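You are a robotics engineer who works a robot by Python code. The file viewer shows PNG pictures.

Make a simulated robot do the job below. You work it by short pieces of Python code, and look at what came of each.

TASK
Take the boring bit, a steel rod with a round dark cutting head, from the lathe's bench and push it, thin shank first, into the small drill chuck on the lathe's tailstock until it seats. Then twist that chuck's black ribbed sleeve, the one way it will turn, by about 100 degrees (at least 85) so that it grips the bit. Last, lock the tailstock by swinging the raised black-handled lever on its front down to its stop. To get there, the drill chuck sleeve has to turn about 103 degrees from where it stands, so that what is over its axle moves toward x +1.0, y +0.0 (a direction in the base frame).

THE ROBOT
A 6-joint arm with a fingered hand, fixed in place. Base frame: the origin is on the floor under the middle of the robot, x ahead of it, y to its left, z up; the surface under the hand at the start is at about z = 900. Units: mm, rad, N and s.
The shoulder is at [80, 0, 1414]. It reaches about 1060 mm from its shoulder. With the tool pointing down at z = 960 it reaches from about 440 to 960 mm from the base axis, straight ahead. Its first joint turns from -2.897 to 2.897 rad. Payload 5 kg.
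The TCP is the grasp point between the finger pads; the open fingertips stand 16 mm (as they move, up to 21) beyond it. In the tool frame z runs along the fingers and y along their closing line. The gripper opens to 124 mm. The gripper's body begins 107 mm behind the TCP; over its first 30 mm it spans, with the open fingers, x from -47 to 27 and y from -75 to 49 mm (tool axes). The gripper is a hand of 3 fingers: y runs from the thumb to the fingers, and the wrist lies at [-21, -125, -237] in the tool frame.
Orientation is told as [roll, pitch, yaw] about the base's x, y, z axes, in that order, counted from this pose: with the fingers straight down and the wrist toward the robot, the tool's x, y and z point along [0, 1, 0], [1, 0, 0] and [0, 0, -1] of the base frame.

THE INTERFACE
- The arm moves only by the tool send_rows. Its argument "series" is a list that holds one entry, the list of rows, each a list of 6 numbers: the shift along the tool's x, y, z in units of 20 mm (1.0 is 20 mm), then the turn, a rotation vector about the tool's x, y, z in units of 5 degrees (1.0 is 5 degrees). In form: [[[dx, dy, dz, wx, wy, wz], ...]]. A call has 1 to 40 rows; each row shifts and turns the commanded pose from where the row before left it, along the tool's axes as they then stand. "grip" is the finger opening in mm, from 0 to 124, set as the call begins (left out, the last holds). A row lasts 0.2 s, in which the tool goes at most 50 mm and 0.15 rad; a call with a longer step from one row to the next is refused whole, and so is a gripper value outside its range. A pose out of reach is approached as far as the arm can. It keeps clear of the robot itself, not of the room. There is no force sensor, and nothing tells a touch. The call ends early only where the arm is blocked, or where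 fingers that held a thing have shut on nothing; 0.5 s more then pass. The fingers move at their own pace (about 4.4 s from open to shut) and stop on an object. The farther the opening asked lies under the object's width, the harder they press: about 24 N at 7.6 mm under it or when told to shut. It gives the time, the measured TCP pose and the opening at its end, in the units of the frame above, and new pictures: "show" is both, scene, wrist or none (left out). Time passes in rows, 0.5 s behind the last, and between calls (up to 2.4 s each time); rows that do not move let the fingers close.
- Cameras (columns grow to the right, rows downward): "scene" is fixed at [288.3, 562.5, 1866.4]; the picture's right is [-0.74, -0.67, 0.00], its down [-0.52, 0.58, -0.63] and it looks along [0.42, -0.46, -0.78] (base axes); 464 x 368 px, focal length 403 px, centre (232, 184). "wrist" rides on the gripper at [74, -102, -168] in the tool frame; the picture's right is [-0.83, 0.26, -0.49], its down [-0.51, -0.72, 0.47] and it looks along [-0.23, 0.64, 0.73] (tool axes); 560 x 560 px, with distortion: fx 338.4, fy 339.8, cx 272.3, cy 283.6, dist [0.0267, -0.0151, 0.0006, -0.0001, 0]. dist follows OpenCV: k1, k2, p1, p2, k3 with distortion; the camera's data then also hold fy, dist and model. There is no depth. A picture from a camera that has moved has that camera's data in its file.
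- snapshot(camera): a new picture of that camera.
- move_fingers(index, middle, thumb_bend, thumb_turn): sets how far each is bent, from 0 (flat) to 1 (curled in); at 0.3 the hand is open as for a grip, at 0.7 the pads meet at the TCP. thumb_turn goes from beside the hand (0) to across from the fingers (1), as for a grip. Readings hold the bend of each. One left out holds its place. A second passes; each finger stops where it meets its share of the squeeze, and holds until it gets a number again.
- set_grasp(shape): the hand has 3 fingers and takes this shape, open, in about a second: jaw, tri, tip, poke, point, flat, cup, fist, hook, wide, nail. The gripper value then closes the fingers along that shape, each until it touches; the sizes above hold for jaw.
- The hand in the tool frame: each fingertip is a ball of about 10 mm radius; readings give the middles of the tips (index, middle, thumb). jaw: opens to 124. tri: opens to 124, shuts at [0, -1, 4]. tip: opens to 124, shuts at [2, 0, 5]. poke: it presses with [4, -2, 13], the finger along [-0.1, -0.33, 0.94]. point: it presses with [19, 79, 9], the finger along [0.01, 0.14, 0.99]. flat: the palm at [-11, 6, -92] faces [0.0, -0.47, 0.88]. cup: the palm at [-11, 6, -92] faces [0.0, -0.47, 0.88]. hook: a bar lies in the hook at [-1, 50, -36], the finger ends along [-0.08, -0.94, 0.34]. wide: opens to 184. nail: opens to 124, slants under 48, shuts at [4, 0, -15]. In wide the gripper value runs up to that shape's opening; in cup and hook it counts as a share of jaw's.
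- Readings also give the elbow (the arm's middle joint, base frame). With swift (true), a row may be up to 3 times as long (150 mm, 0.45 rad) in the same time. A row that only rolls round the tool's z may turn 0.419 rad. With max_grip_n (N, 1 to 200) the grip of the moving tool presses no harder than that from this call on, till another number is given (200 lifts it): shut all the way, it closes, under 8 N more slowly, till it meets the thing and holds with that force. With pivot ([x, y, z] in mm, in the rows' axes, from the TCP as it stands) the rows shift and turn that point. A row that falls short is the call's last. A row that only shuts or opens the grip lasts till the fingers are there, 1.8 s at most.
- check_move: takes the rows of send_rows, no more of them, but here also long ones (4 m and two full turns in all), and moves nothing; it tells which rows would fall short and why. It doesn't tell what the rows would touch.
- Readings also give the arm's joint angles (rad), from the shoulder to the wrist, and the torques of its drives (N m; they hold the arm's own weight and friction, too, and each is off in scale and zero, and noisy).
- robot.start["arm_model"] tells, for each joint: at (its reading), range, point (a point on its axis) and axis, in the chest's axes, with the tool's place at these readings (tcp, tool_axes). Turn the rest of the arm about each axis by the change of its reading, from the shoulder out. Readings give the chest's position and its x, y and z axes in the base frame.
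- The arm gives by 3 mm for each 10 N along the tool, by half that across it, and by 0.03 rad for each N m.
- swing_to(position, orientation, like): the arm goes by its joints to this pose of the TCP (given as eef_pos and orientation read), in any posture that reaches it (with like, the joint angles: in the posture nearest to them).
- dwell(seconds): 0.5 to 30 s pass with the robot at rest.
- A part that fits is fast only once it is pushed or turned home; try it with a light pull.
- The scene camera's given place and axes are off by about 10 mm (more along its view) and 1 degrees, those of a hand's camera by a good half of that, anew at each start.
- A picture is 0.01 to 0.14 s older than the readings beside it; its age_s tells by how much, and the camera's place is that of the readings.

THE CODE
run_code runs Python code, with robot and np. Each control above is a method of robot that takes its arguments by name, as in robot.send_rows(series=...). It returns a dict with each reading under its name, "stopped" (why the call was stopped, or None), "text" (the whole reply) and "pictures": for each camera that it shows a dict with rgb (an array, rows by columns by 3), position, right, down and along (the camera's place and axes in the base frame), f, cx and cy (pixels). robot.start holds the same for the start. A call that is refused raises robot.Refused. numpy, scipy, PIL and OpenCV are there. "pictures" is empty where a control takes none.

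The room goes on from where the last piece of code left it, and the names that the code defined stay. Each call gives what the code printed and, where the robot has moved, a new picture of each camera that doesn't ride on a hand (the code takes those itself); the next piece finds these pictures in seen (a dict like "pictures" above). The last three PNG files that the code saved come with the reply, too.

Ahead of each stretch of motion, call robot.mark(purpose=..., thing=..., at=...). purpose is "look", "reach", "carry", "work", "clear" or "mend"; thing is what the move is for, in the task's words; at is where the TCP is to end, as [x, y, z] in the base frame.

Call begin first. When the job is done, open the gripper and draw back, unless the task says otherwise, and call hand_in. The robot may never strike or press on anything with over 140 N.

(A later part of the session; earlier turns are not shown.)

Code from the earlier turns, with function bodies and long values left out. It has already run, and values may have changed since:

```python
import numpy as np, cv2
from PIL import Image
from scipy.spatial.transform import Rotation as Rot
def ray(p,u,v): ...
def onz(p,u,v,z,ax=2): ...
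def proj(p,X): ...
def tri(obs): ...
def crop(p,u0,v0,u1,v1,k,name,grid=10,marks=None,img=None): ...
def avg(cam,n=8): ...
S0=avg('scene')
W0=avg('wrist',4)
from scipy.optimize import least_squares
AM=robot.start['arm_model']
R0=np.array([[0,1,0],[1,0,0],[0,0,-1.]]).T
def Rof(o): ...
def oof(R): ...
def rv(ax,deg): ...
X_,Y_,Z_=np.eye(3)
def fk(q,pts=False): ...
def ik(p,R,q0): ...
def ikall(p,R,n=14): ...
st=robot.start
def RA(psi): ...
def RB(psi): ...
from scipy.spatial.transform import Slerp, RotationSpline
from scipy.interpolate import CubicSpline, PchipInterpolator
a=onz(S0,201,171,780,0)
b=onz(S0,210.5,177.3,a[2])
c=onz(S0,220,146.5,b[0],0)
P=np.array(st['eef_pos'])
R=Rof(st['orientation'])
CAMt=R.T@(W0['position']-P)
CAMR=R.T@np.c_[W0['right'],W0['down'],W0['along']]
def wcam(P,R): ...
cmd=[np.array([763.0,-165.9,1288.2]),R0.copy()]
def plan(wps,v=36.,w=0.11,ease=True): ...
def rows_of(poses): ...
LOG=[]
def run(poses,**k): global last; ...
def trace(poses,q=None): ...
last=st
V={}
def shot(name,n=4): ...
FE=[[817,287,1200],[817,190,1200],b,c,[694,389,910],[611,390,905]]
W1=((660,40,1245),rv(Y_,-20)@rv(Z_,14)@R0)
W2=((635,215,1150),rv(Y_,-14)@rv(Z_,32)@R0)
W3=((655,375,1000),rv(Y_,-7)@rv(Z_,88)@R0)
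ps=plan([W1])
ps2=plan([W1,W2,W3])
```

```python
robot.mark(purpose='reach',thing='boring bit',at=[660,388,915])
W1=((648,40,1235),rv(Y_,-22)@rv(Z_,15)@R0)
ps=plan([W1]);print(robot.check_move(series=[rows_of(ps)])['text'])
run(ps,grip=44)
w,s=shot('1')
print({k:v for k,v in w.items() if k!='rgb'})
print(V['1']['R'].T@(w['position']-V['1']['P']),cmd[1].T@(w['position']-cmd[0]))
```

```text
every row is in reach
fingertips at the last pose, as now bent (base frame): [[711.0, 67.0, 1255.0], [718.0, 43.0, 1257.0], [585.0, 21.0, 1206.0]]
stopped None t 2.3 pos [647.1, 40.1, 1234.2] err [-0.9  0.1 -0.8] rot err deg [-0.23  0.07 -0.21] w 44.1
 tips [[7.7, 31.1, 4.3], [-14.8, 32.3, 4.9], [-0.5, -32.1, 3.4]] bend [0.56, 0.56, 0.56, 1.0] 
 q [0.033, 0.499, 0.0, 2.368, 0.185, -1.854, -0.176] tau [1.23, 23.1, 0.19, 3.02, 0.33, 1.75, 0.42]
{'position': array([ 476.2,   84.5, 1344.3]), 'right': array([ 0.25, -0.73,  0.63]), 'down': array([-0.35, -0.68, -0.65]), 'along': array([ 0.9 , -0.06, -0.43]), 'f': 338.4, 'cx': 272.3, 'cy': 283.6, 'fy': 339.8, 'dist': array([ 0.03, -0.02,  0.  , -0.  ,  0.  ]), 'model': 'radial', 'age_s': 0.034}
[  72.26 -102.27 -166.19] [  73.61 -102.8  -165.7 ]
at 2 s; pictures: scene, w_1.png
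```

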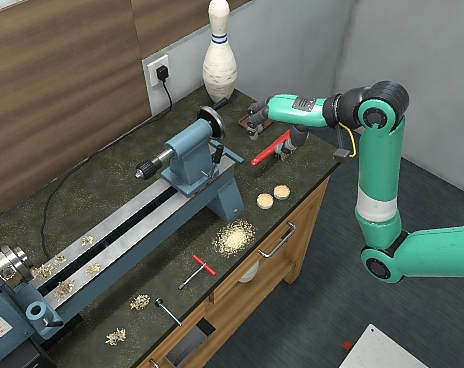

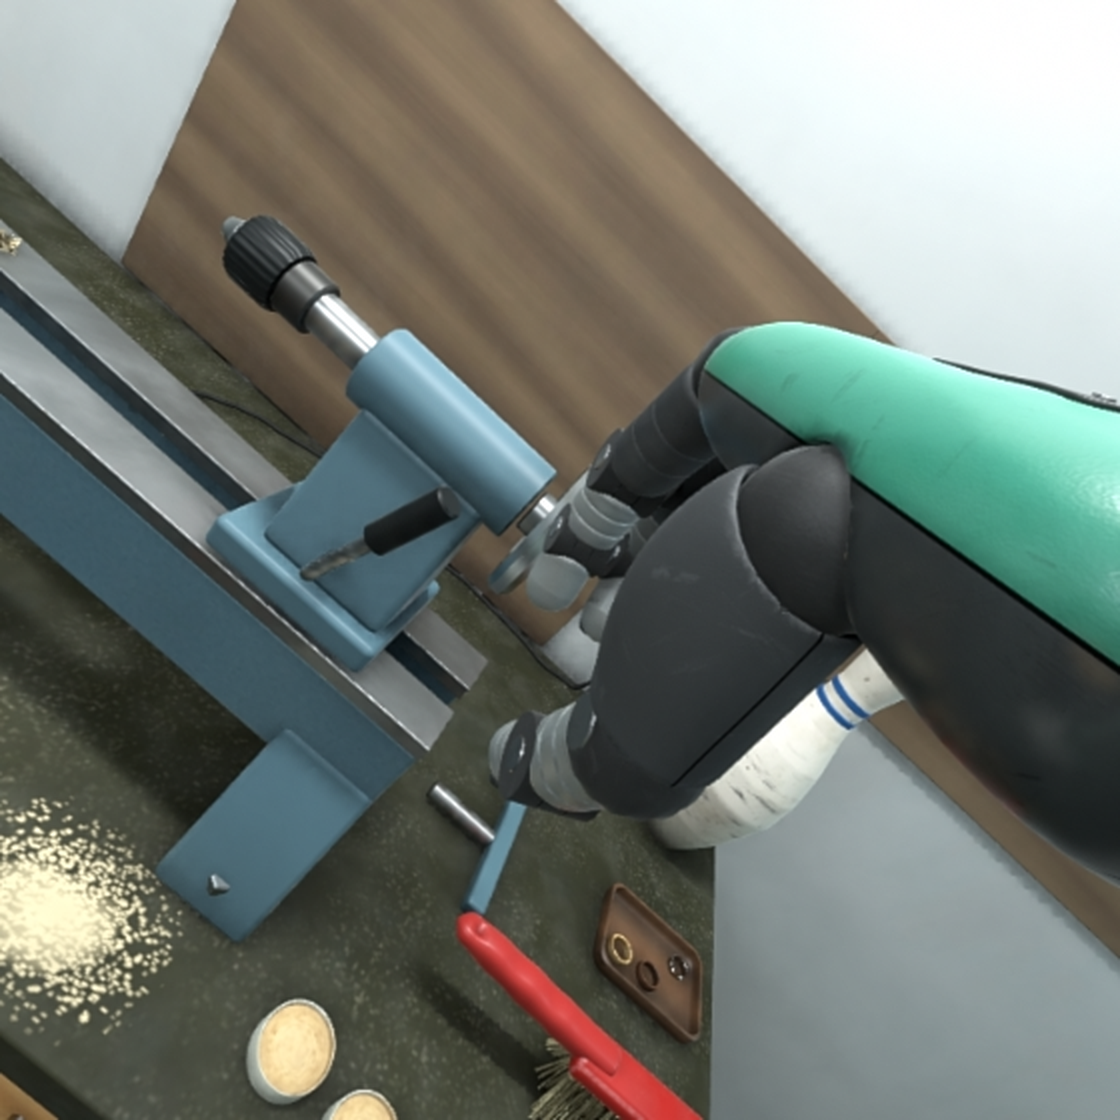

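```python
w1=V['1']['w']
crop(w1,95,90,215,210,9,'a.png');crop(w1,90,220,260,400,6,'b.png')
pairs=dict(nose=((136.5,175.5),(116,113)),levtop=((220,146.5),(223.5,250.5)),levpiv=((210.5,177.3),(153,286.5)),bedc=((234.7,162),(213,375)),bolt=((235,210),(108.5,441.5)),cookie=((264.8,199.8),(147,522)),ring=((254,127.5),(310.5,474)))
for k,(a_,b_) in pairs.items(): print(k,*tri([(S0,*a_),(w1,*b_)]))
print(tri([(W0,58,253.5),(w1,243,330)]),tri([(W0,226.5,365),(w1,310.5,474)]))
for P_,R_ in (((630,225,1125),rv(Y_,-14)@rv(Z_,22)@R0),((630,265,1090),rv(Y_,-12)@rv(Z_,28)@R0),((630,290,1070),rv(Y_,-12)@rv(Z_,28)@R0)):
    print(P_,proj(wcam(P_,R_),FE).round(0).tolist(),wcam(P_,R_)['position'])
```

```text
nose [ 807.94  291.79 1210.73] [np.float64(1.9355004098129718), np.float64(1.9355004098126232)]
levtop [ 732.44  114.04 1216.47] [np.float64(1.3146450371156244), np.float64(1.314645037115499)]
levpiv [ 736.92  144.61 1134.64] [np.float64(0.05617419362501731), np.float64(0.05617419362487806)]
bedc [ 752.7    41.21 1089.59] [np.float64(1.4960073354485555), np.float64(1.4960073354482857)]
bolt [719.99  74.86 943.01] [np.float64(0.5316803586014637), np.float64(0.5316803586016449)]
cookie [684.76 -13.1  936.88] [np.float64(0.6528370381527944), np.float64(0.6528370381526307)]
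ring [ 902.32 -220.86  932.77] [np.float64(3.1188339982586), np.float64(3.118833998258564)]
(array([ 869.2 ,   37.25, 1073.22]), [np.float64(3.81531905557103), np.float64(3.815319055571114)]) (array([ 921.8 , -235.91,  909.3 ]), [np.float64(2.3268586502681354), np.float64(2.3268586502681683)])
(630, 225, 1125) [[365.0, 163.0], [436.0, 239.0], [395.0, 365.0], [512.0, 355.0], [83.0, 303.0], [-1.0, 341.0]] [ 472.45  253.54 1256.26]
(630, 265, 1090) [[450.0, 178.0], [528.0, 267.0], [474.0, 405.0], [627.0, 410.0], [136.0, 305.0], [56.0, 339.0]] [ 474.86  280.73 1226.19]
(630, 290, 1070) [[493.0, 184.0], [576.0, 277.0], [522.0, 424.0], [692.0, 431.0], [157.0, 314.0], [78.0, 352.0]] [ 474.86  305.73 1206.19]
at 2 s; pictures: a.png, b.png
```

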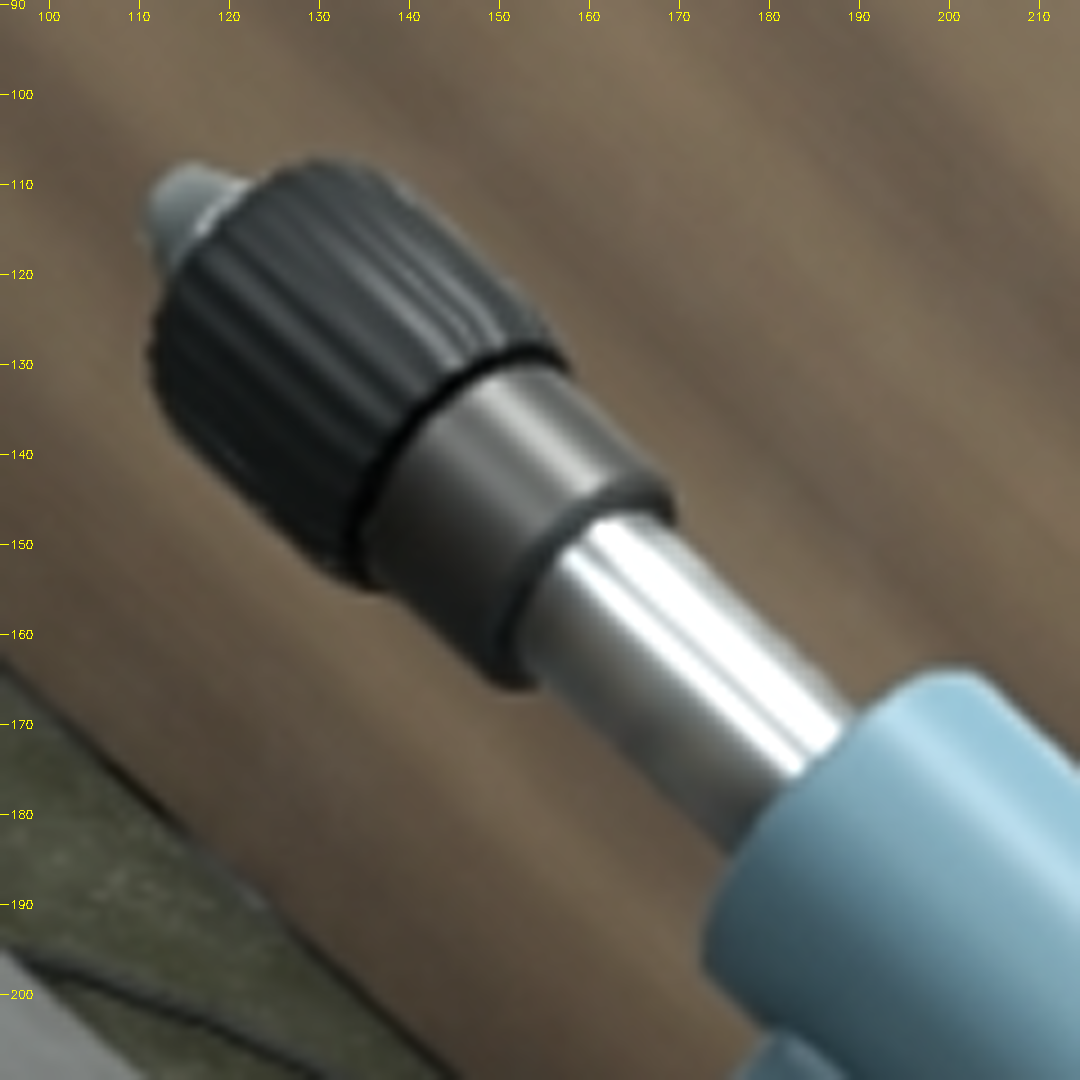

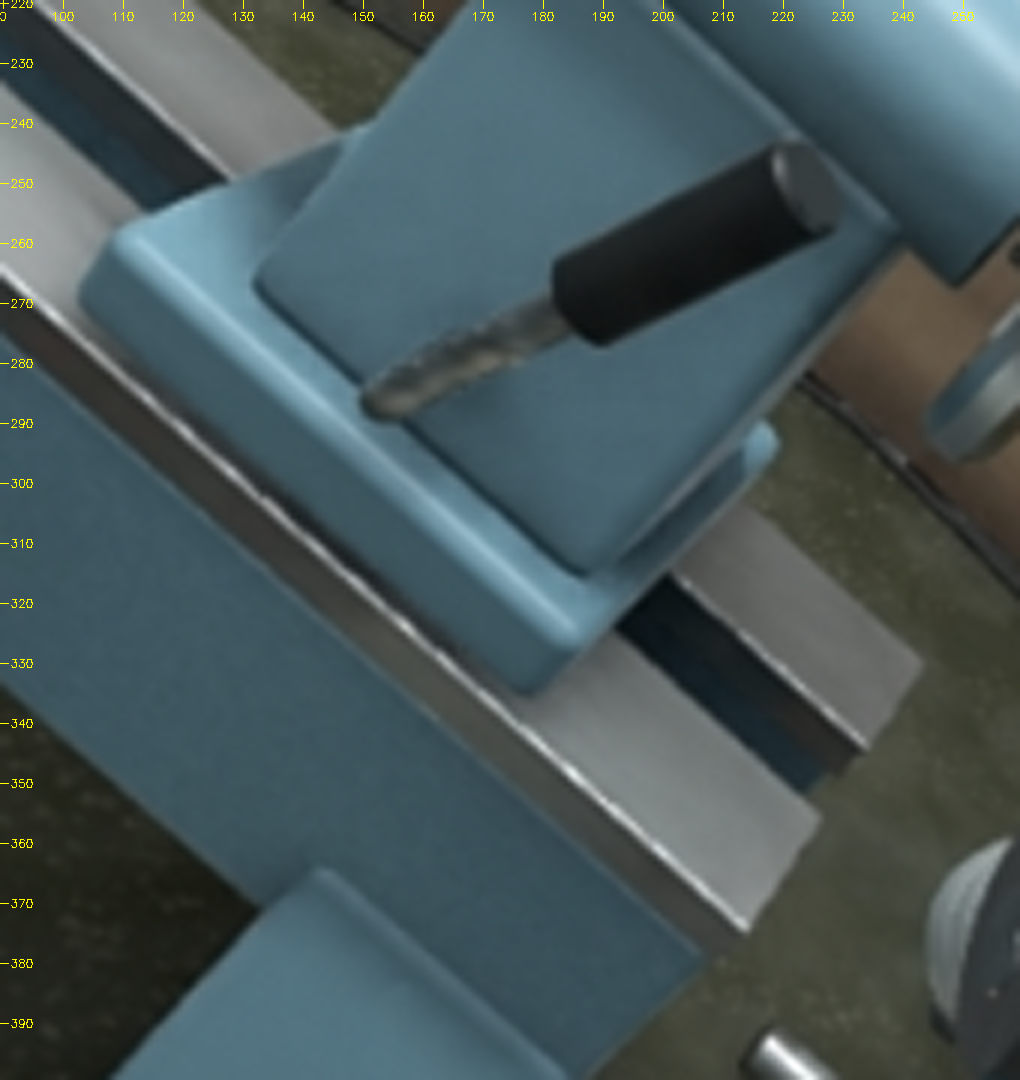

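```python
W2=((628,275,1080),rv(Y_,-10)@rv(Z_,22)@R0)
print(proj(wcam(*W2),[[810,290,1205],[810,240,1205],[694,389,910],[611,390,905]]))
ps=plan([((632,150,1168),rv(Y_,-17)@rv(Z_,18)@R0),W2]);ck=robot.check_move(series=[rows_of(ps)])['text'];print(ck)
if 'every row' in ck:
    run(ps);w,s=shot('2')
    print(V['2']['R'].T@(w['position']-V['2']['P']),cmd[1].T@(w['position']-cmd[0]))
```

```text
[[461.17 146.84]
 [504.49 192.76]
 [140.58 306.87]
 [ 63.92 351.49]]
every row is in reach
fingertips at the last pose, as now bent (base frame): [[654.0, 294.0, 1079.0], [664.0, 273.0, 1081.0], [600.0, 263.0, 1071.0]]
stopped None t 4.7 pos [628.1, 277.3, 1078.5] err [ 0.1  2.3 -1.5] rot err deg [-0.17  0.41 -0.02] w 44.0
 tips [[7.7, 31.5, 4.9], [-14.8, 32.3, 4.9], [-0.5, -32.1, 3.4]] bend [0.56, 0.56, 0.56, 1.0] 
 q [-0.482, 0.365, 0.0, 2.072, -0.12, -1.639, 0.017] tau [1.4, 22.26, -0.41, 6.63, 0.03, 1.72, 0.3]
[  72.88 -102.89 -166.97] [  75.07 -100.91 -166.26]
at 5 s; pictures: scene, w_2.png
```

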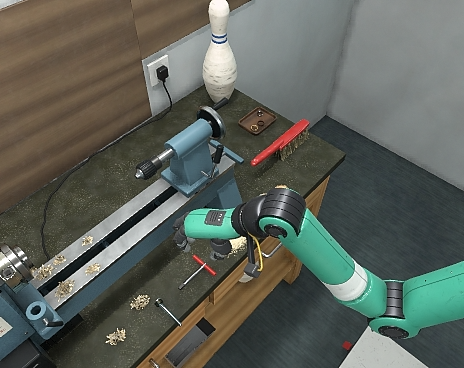

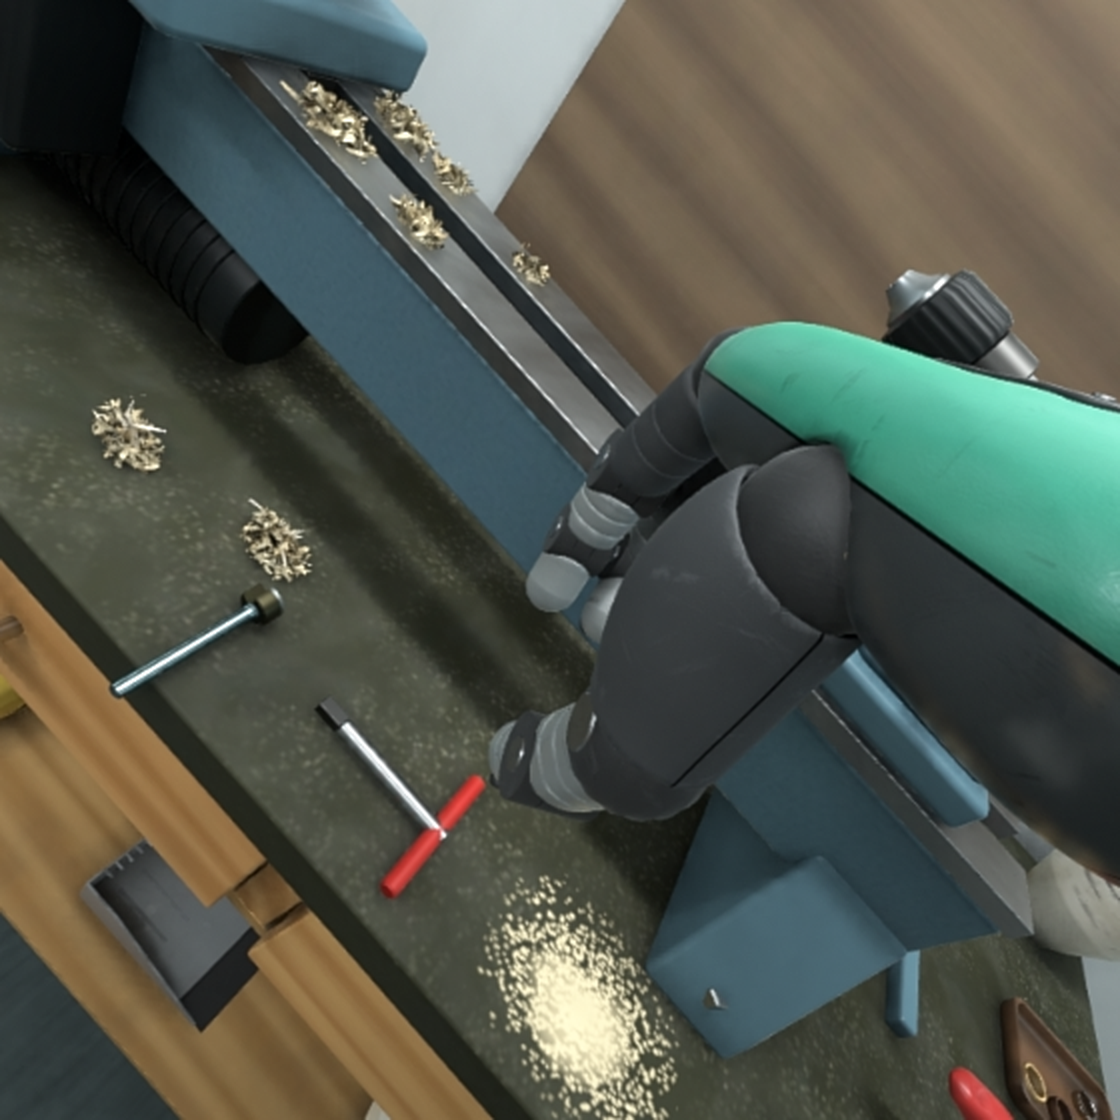

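```python
w2=V['2']['w']
for k,v in V.items():
    w=v['w'];M=np.c_[w['right'],w['down'],w['along']];Rc=M@CAMR.T
    print(k,'cam vs read',np.degrees(Rot.from_matrix(Rc@v['R'].T).as_rotvec()),'cam vs cmd',np.degrees(Rot.from_matrix(Rc@v['cR'].T).as_rotvec()),Rc.T@(w['position']-v['P']),Rc.T@(w['position']-v['cP']),'fk',fk(v['q'])[0]-v['cP'],np.degrees(Rot.from_matrix(fk(v['q'])[1]@v['cR'].T).as_rotvec()))
print([robot.snapshot(camera='wrist')['pictures']['wrist']['position'] for i in range(3)])
print(robot.snapshot(camera='wrist')['text'])
crop(w2,45,275,155,365,10,'a.png');crop(w2,430,115,530,205,10,'b.png');crop(w2,300,380,560,560,4,'c.png',grid=20)
```

```text
0 cam vs read [-0. -0. -0.] cam vs cmd [-0.06  0.    0.  ] [  71.81 -101.58 -165.44] [  71.81 -102.38 -165.64] fk [ 0.42  0.23 -0.33] [-0.03  0.04  0.06]
1 cam vs read [-0.02  0.07 -0.19] cam vs cmd [-0.25  0.13 -0.4 ] [  71.74 -102.73 -166.1 ] [  72.13 -103.8  -165.69] fk [-1.37 -1.02 -0.39] [-0.19  0.11 -0.34]
2 cam vs read [-0.01 -0.09 -0.09] cam vs cmd [-0.18  0.32 -0.11] [  72.53 -102.78 -167.15] [  74.72 -102.06 -165.67] fk [ 0.24  1.37 -0.66] [-0.13  0.28 -0.03]
[array([ 479.3,  306.8, 1222.6]), array([ 479.3,  306.8, 1222.6]), array([ 479.3,  306.8, 1222.6])]
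taken
at 5 s; pictures: a.png, b.png, c.png
```

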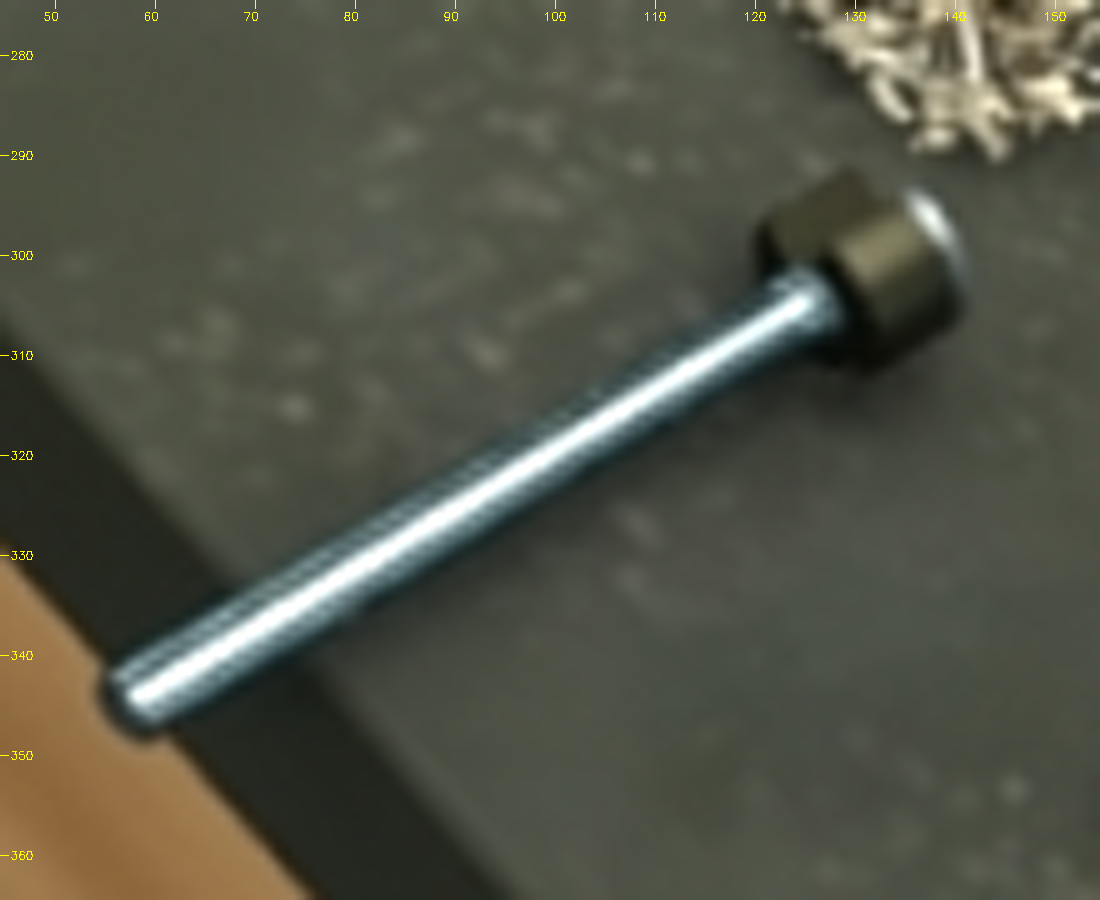

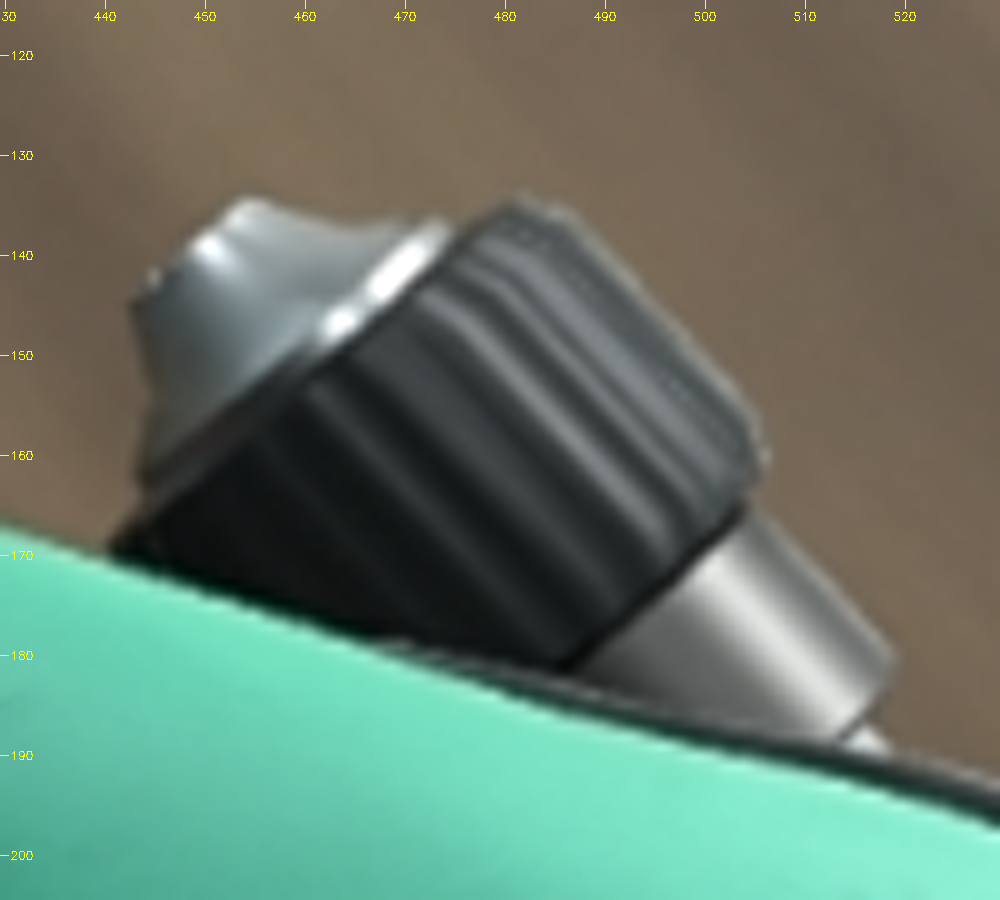

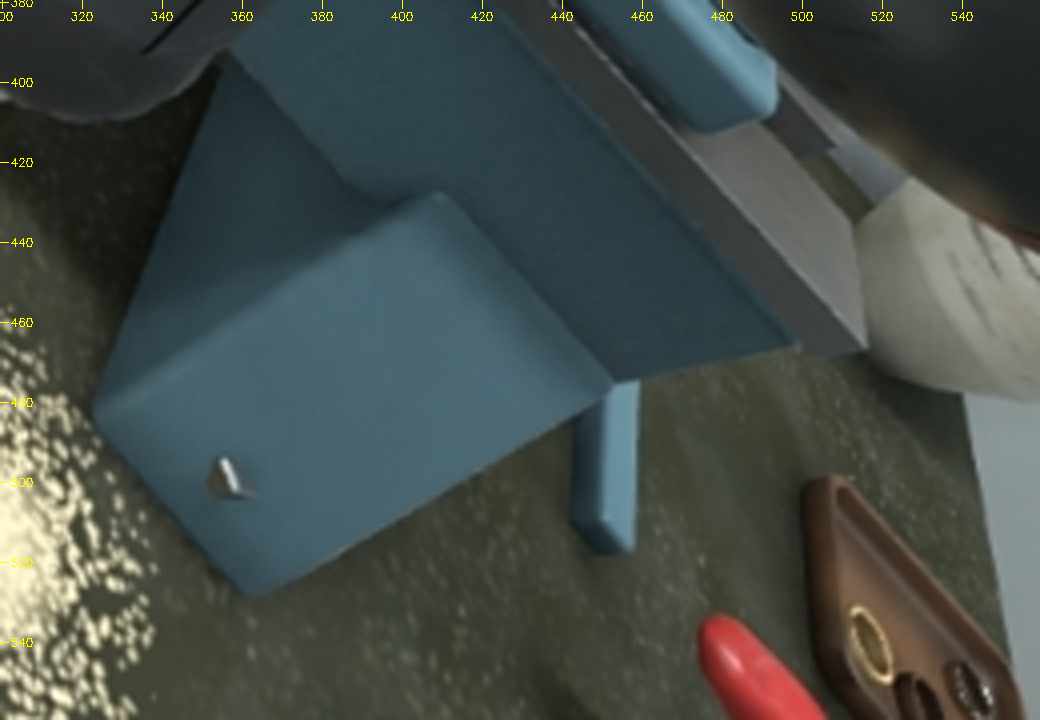

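```python
OBS={
 'nose':{'s':(136.5,175.5),'1':(116,113),'2':(448.5,139.5)},
 'levtop':{'s':(220,146.5),'1':(223.5,250.5)},
 'levpiv':{'s':(210.5,177.3),'1':(154,286)},
 'bedc':{'s':(234.7,162),'1':(213.7,374.3),'2':(515.5,466.3)},
 'bedc2':{'0':(15.5,297.5),'1':(226.2,355.8)},
 'bedc3':{'0':(35,277),'1':(233.8,344.3)},
 'bedc4':{'0':(58.3,253.3),'1':(243.2,330)},
 'bolt':{'s':(235,210),'1':(108.5,441.5),'2':(356,499.3)},
 'cookie1':{'s':(264.8,199.8),'1':(147,522)},
 'cookie2':{'s':(281.5,190.7),'0':(48,482.5)},
 'ring':{'s':(254,127.4),'0':(226.7,365),'1':(310.5,474),'2':(517.3,540.5)},
 'ring3':{'s':(259.5,113.3),'0':(264,366),'1':(339.5,483),'2':(542,551.5)},
 'hole':{'s':(255,159.8),'0':(101,386.3)},
 'hand':{'s':(225.5,99.7),'0':(46,188.5)},
 'plug':{'s':(162.5,72),'0':(251,175)},
 'btip':{'s':(180,324.6),'2':(58,344.6)},
 'bhead':{'s':(158.3,301.8),'2':(131,301.5)},
 'keyend':{'s':(179.3,288),'2':(161.5,351.5)},
 'keyx':{'s':(203.7,264.6),'2':(218,415.5)},
 'red1':{'s':(193.3,255.3),'2':(238.3,390.5)},
 'red2':{'s':(214.5,274),'2':(194.3,444.5)},
 'foot1':{'1':(78,435),'2':(322.5,483)},
 'foot2':{'1':(118,470),'2':(363,529.3)},
 'foot3':{'1':(185,402.5),'2':(452.8,475)},
 'wallc':{'1':(60.5,130.5)},
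}
TIPOBS=[('0',0,(260.3,50)),('0',2,(309.3,71.5))]
def cam_adj(p,x):
    q=dict(p);M=np.c_[p['right'],p['down'],p['along']]
    q['position']=p['position']+M@x[:3];M=M@Rot.from_rotvec(np.radians(x[3:6])).as_matrix();q['right'],q['down'],q['along']=M.T;return q
def BA(extra=None,show=True):
    global CAMS,PT,XS,XW
    names=[k for k in OBS if len(OBS[k])>1];vs=list(V)
    raw={k:V[k]['w'] for k in vs};raw['s']=S0
    x0=np.r_[np.zeros(12+6*len(vs)),np.concatenate([tri([(raw[c],*uv) for c,uv in OBS[k].items()])[0] for k in names])]
    def unpack(x):
        C={k:cam_adj(raw[k],x[6:12]+x[12+6*i:18+6*i]) for i,k in enumerate(vs)};C['s']=cam_adj(S0,x[:6])
        return C,dict(zip(names,x[12+6*len(vs):].reshape(-1,3)))
    def f(x):
        C,Q=unpack(x);r=[x[:6]/[7,7,12,.7,.7,.7],x[6:12]/[4,4,6,.4,.4,.4],(x[12:12+6*len(vs)].reshape(-1,6)/[.6,.6,.6,.09,.09,.09]).ravel()]
        for c in C:
            ks=[k for k in names if c in OBS[k]]
            if ks:
                e=(proj(C[c],[Q[k] for k in ks])-[OBS[k][c] for k in ks])/np.array([.3 if k.startswith('auto') else .55 for k in ks])[:,None]
                r.append((e/(1+(e/2.5)**2)**.25).ravel())
        for v,i,uv in TIPOBS: r.append((proj(C['s'],V[v]['P']+V[v]['R']@V[v]['tips'][i])[0]-uv)/.8)
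        if extra: r.append(extra(C,Q))
        return np.concatenate(r)
    s=least_squares(f,x0);CAMS,PT=unpack(s.x);XS,XW=s.x[:6],s.x[6:12]
    sd=np.sqrt(np.diag(np.linalg.inv(s.jac.T@s.jac)))
    print('scene',XS,sd[:6],'\nwrist',XW,sd[6:12],'cost',s.cost,len(s.fun)-len(s.x));print(s.x[12:12+6*len(vs)].reshape(-1,6))
    if show:
        for i,k in enumerate(names):
            if not k.startswith('auto'): print(k,PT[k],sd[12+6*len(vs)+3*i:][:3],{c:(proj(CAMS[c],PT[k])[0]-uv).round(1).tolist() for c,uv in OBS[k].items()})
BA()
```

```text
scene [  1.59  -0.83 -13.08  -0.44   0.35  -0.24] [4.56 3.86 4.06 0.2  0.27 0.23] 
wrist [  2.67   8.51 -15.3   -0.31  -0.02   0.2 ] [1.89 2.18 2.61 0.25 0.18 0.16] cost 19.426526906487894 42
[[-0.01 -0.02 -0.12 -0.02 -0.    0.01]
 [-0.15  0.19 -0.14 -0.01 -0.03 -0.03]
 [ 0.22  0.02  0.11  0.02  0.03  0.03]]
nose [ 803.67  292.89 1205.62] [3.06 2.54 2.38] {'s': [-0.5, 0.7], '1': [0.0, -0.1], '2': [0.2, 0.2]}
levtop [ 728.5   108.78 1210.08] [2.74 2.41 2.34] {'s': [0.0, -0.2], '1': [-0.1, 0.0]}
levpiv [ 733.01  139.73 1126.5 ] [2.88 2.42 2.64] {'s': [-0.1, -1.0], '1': [-0.3, 0.1]}
bedc [ 749.45   31.94 1076.54] [2.49 2.48 2.42] {'s': [0.3, 0.0], '1': [-0.1, 0.3], '2': [0.1, -0.3]}
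bedc2 [ 788.15   31.36 1075.56] [2.54 2.44 2.36] {'0': [-0.1, -0.3], '1': [0.1, 0.4]}
bedc3 [ 816.62   31.79 1074.82] [2.62 2.49 2.45] {'0': [0.0, 0.1], '1': [-0.0, -0.1]}
bedc4 [ 853.92   31.91 1075.29] [2.76 2.55 2.58] {'0': [-0.0, -0.0], '1': [0.0, 0.0]}
bolt [713.92  67.03 922.49] [2.67 2.46 2.89] {'s': [0.3, 0.7], '1': [-0.0, 0.4], '2': [0.3, -0.5]}
cookie1 [680.01 -26.48 912.35] [3.77 2.86 5.94] {'s': [0.0, 0.0], '1': [0.0, -0.0]}
cookie2 [665.45 -88.45 910.22] [2.6  2.31 3.97] {'s': [-0.0, -0.0], '0': [0.0, 0.0]}
ring [ 906.21 -244.18  907.2 ] [3.12 2.86 3.24] {'s': [0.0, 0.1], '0': [-0.1, 0.1], '1': [0.2, 0.0], '2': [-0.0, -0.1]}
ring3 [ 941.37 -315.15  903.64] [3.39 3.14 3.49] {'s': [-0.2, 0.2], '0': [0.2, 0.1], '1': [-0.2, -0.2], '2': [0.1, 0.1]}
hole [770.86 -82.47 975.85] [2.67 2.4  3.71] {'s': [-0.3, -0.1], '0': [-0.0, 0.1]}
hand [ 802.14   10.63 1243.96] [2.24 2.36 2.45] {'s': [0.0, 0.0], '0': [0.0, -0.0]}
plug [1199.52 -110.56 1062.38] [4.94 3.41 4.28] {'s': [-0.0, -0.0], '0': [-0.0, 0.0]}
btip [599.09 394.4  898.45] [3.31 2.87 4.97] {'s': [0.1, 0.1], '2': [0.0, -0.0]}
bhead [677.47 393.55 907.86] [3.83 2.87 4.67] {'s': [0.0, 0.1], '2': [0.0, -0.0]}
keyend [668.71 331.54 901.43] [4.12 2.6  5.56] {'s': [-0.0, -0.1], '2': [-0.1, 0.0]}
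keyx [671.14 240.54 896.57] [5.06 2.71 7.47] {'s': [0.0, -0.2], '2': [-0.1, -0.0]}
red1 [710.3  241.07 898.58] [4.97 2.66 6.33] {'s': [-0.0, 0.1], '2': [0.0, 0.0]}
red2 [631.24 240.55 897.31] [5.17 2.83 9.19] {'s': [-0.0, -0.4], '2': [-0.2, 0.0]}
foot1 [709.84  99.78 901.64] [2.72 2.45 2.98] {'1': [0.0, -0.0], '2': [-0.0, 0.0]}
foot2 [705.72  35.68 906.35] [2.67 2.49 2.95] {'1': [-0.0, 0.1], '2': [0.0, -0.1]}
foot3 [ 753.77   32.12 1012.4 ] [2.68 2.56 2.69] {'1': [0.3, -1.7], '2': [-0.4, 0.9]}
at 5 s; pictures: none, as the robot has not moved
```

```python
def ball(p,C,r,n=40):
    d=C-p['position'];D=np.linalg.norm(d);d/=D;a=np.cross(d,Z_);a/=np.linalg.norm(a);b=np.cross(d,a)
    t=np.linspace(0,2*np.pi,n,endpoint=False);return proj(p,C+r*(np.outer(np.cos(t),a)+np.outer(np.sin(t),b)))
def tipmarks(k,cam=None):
    v=V[k];return np.vstack([ball(CAMS[cam or k],v['P']+v['R']@t,10) for t in v['tips']])
crop(w2,225,255,345,415,7,'a.png',marks=tipmarks('2'))
crop(W0,205,410,285,490,9,'b.png',marks=tipmarks('0'))
crop(V['1']['s'],235,85,315,165,10,'c.png',marks=tipmarks('1','s')[::3])
```

```text
at 5 s; pictures: a.png, b.png, c.png
```

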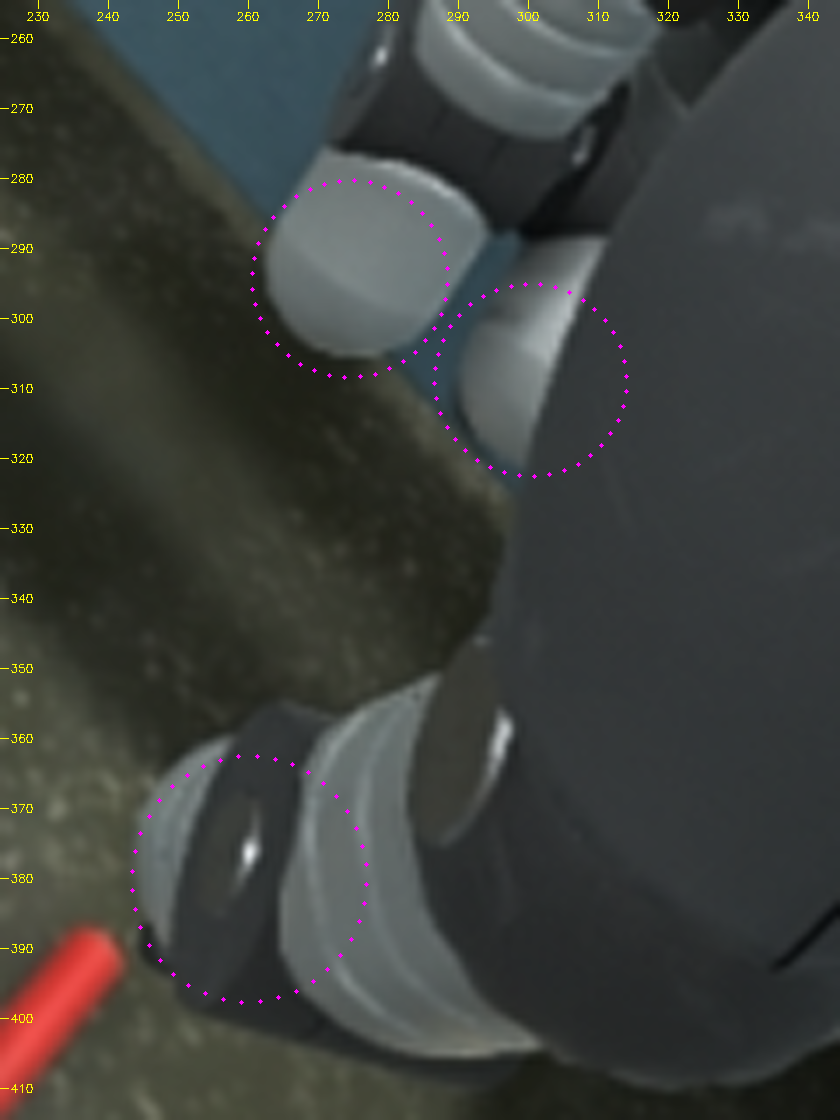

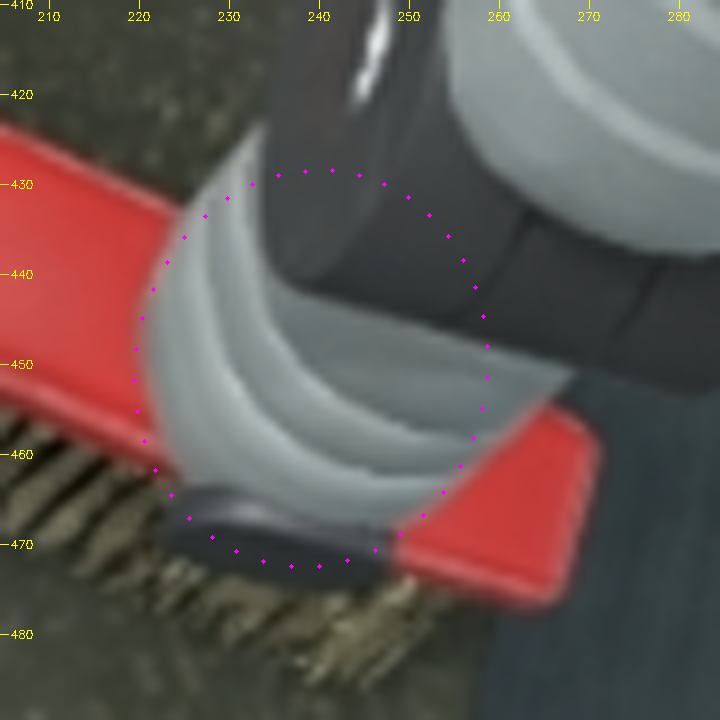

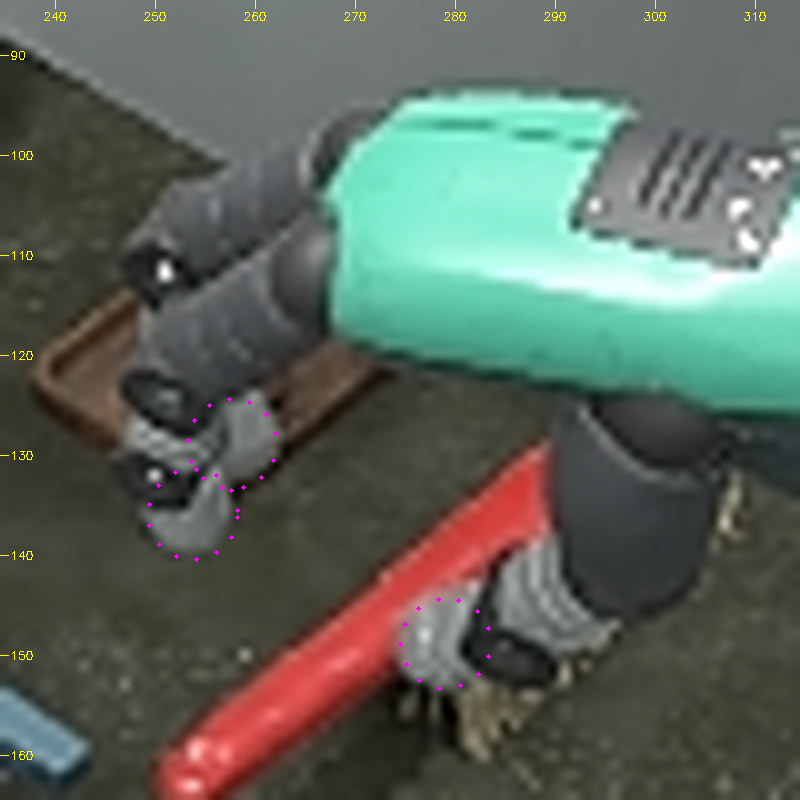

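```python
RG_=rv(Y_,-4)@rv(Z_,90)@R0
robot.mark(purpose='reach',thing='boring bit',at=[646,394,915])
ps=plan([((643,394,960),RG_)]);ck=robot.check_move(series=[rows_of(ps)])['text'];print(ck);trace(ps[::3])
if 'every row' in ck:
    run(ps,grip=30);w,s=shot('3')
```

```text
every row is in reach
fingertips at the last pose, as now bent (base frame): [[636.0, 426.0, 954.0], [659.0, 426.0, 955.0], [644.0, 362.0, 956.0]]
[ 628.  278. 1077.] [-0.48  0.36  0.    2.07 -0.09 -1.63 -0.01] 0.0 elbow [ 243.   84. 1040.] wrist [ 484.  208. 1293.]
[ 632.  307. 1047.] [-0.44  0.38  0.    1.95  0.12 -1.57 -0.25] 0.0 elbow [ 252.   82. 1043.] wrist [ 517.  207. 1269.]
[ 636.  340. 1015.] [-0.42  0.44  0.    1.77  0.32 -1.55 -0.53] 0.0 elbow [ 273.   87. 1055.] wrist [ 563.  218. 1243.]
[640. 372. 982.] [-0.43  0.53  0.    1.54  0.48 -1.57 -0.83] 0.0 elbow [ 302.  101. 1076.] wrist [ 614.  244. 1217.]
[643. 394. 960.] [-0.44  0.62  0.    1.34  0.55 -1.58 -1.04] 0.0 elbow [ 326.  117. 1098.] wrist [ 648.  269. 1198.]
stopped None t 7.7 pos [641.7, 395.6, 959.1] err [-1.3  1.6 -0.9] rot err deg [0.06 0.1  0.13] w 29.6
 tips [[7.9, 25.6, 5.3], [-14.1, 25.3, 4.9], [0.3, -26.3, 3.3]] bend [0.6, 0.6, 0.61, 1.0] 
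 q [-0.445, 0.616, 0.0, 1.335, 0.546, -1.583, -1.038] tau [1.32, 29.66, 0.11, 8.14, 1.22, 0.76, 0.29]
at 8 s; pictures: scene, w_3.png
```

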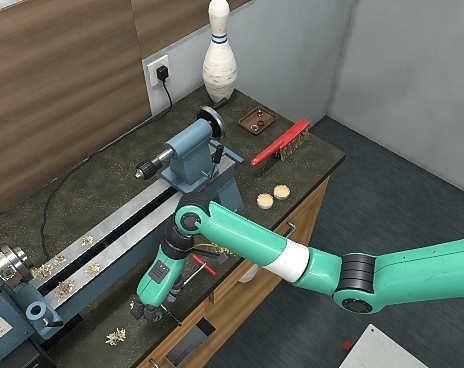

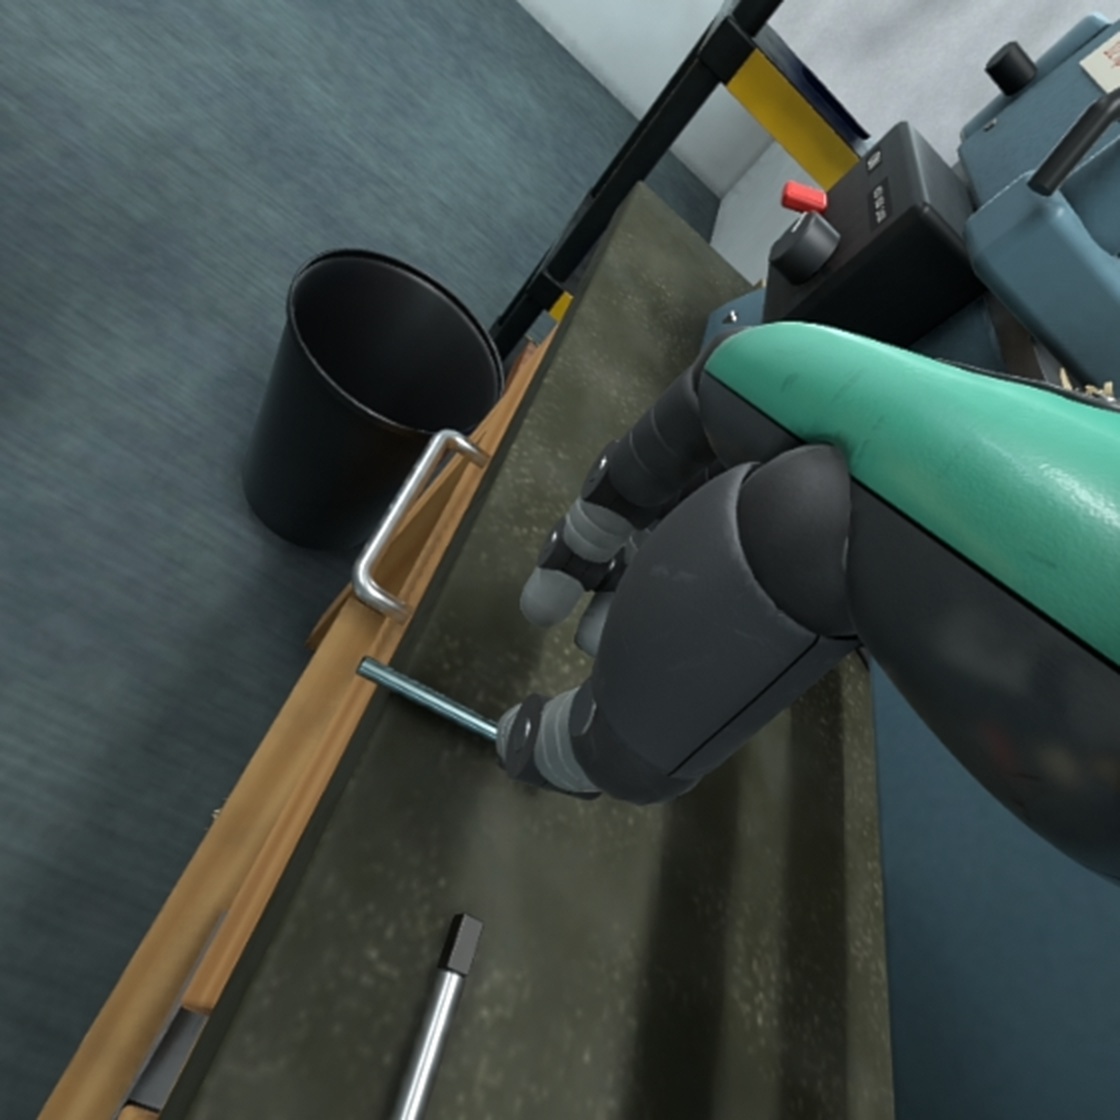

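```python
w3=V['3']['w']
crop(w3,165,270,315,400,7,'a.png')
a1=w3['rgb'][445:505,205:265];a2=w2['rgb'][330:390,140:200]
crop(w3,205,445,265,505,9,'t1.png');crop(w2,140,330,200,390,9,'t2.png')
Image.fromarray(np.hstack([np.array(Image.open('t1.png')),np.array(Image.open('t2.png'))])).save('b.png')
CAMS['3']=cam_adj(w3,XW)
def ortho(p,x0,x1,y0,y1,z,res):
    xs=np.arange(x0,x1,res);ys=np.arange(y0,y1,res);G=np.stack(np.meshgrid(xs,ys,indexing='ij'),-1).reshape(-1,2)
    uv=proj(p,np.c_[G,np.full(len(G),z)]).reshape(len(xs),len(ys),2).astype(np.float32)
    return cv2.remap(p['rgb'],uv[...,0],uv[...,1],cv2.INTER_CUBIC)
o=[ortho(CAMS[k],580,800,200,650,900,.5) for k in ('2','3','s')]
Image.fromarray(np.clip(np.vstack(o)*1.6,0,255).astype(np.uint8)).save('c.png')
```

```text
at 8 s; pictures: t2.png, b.png, c.png
```

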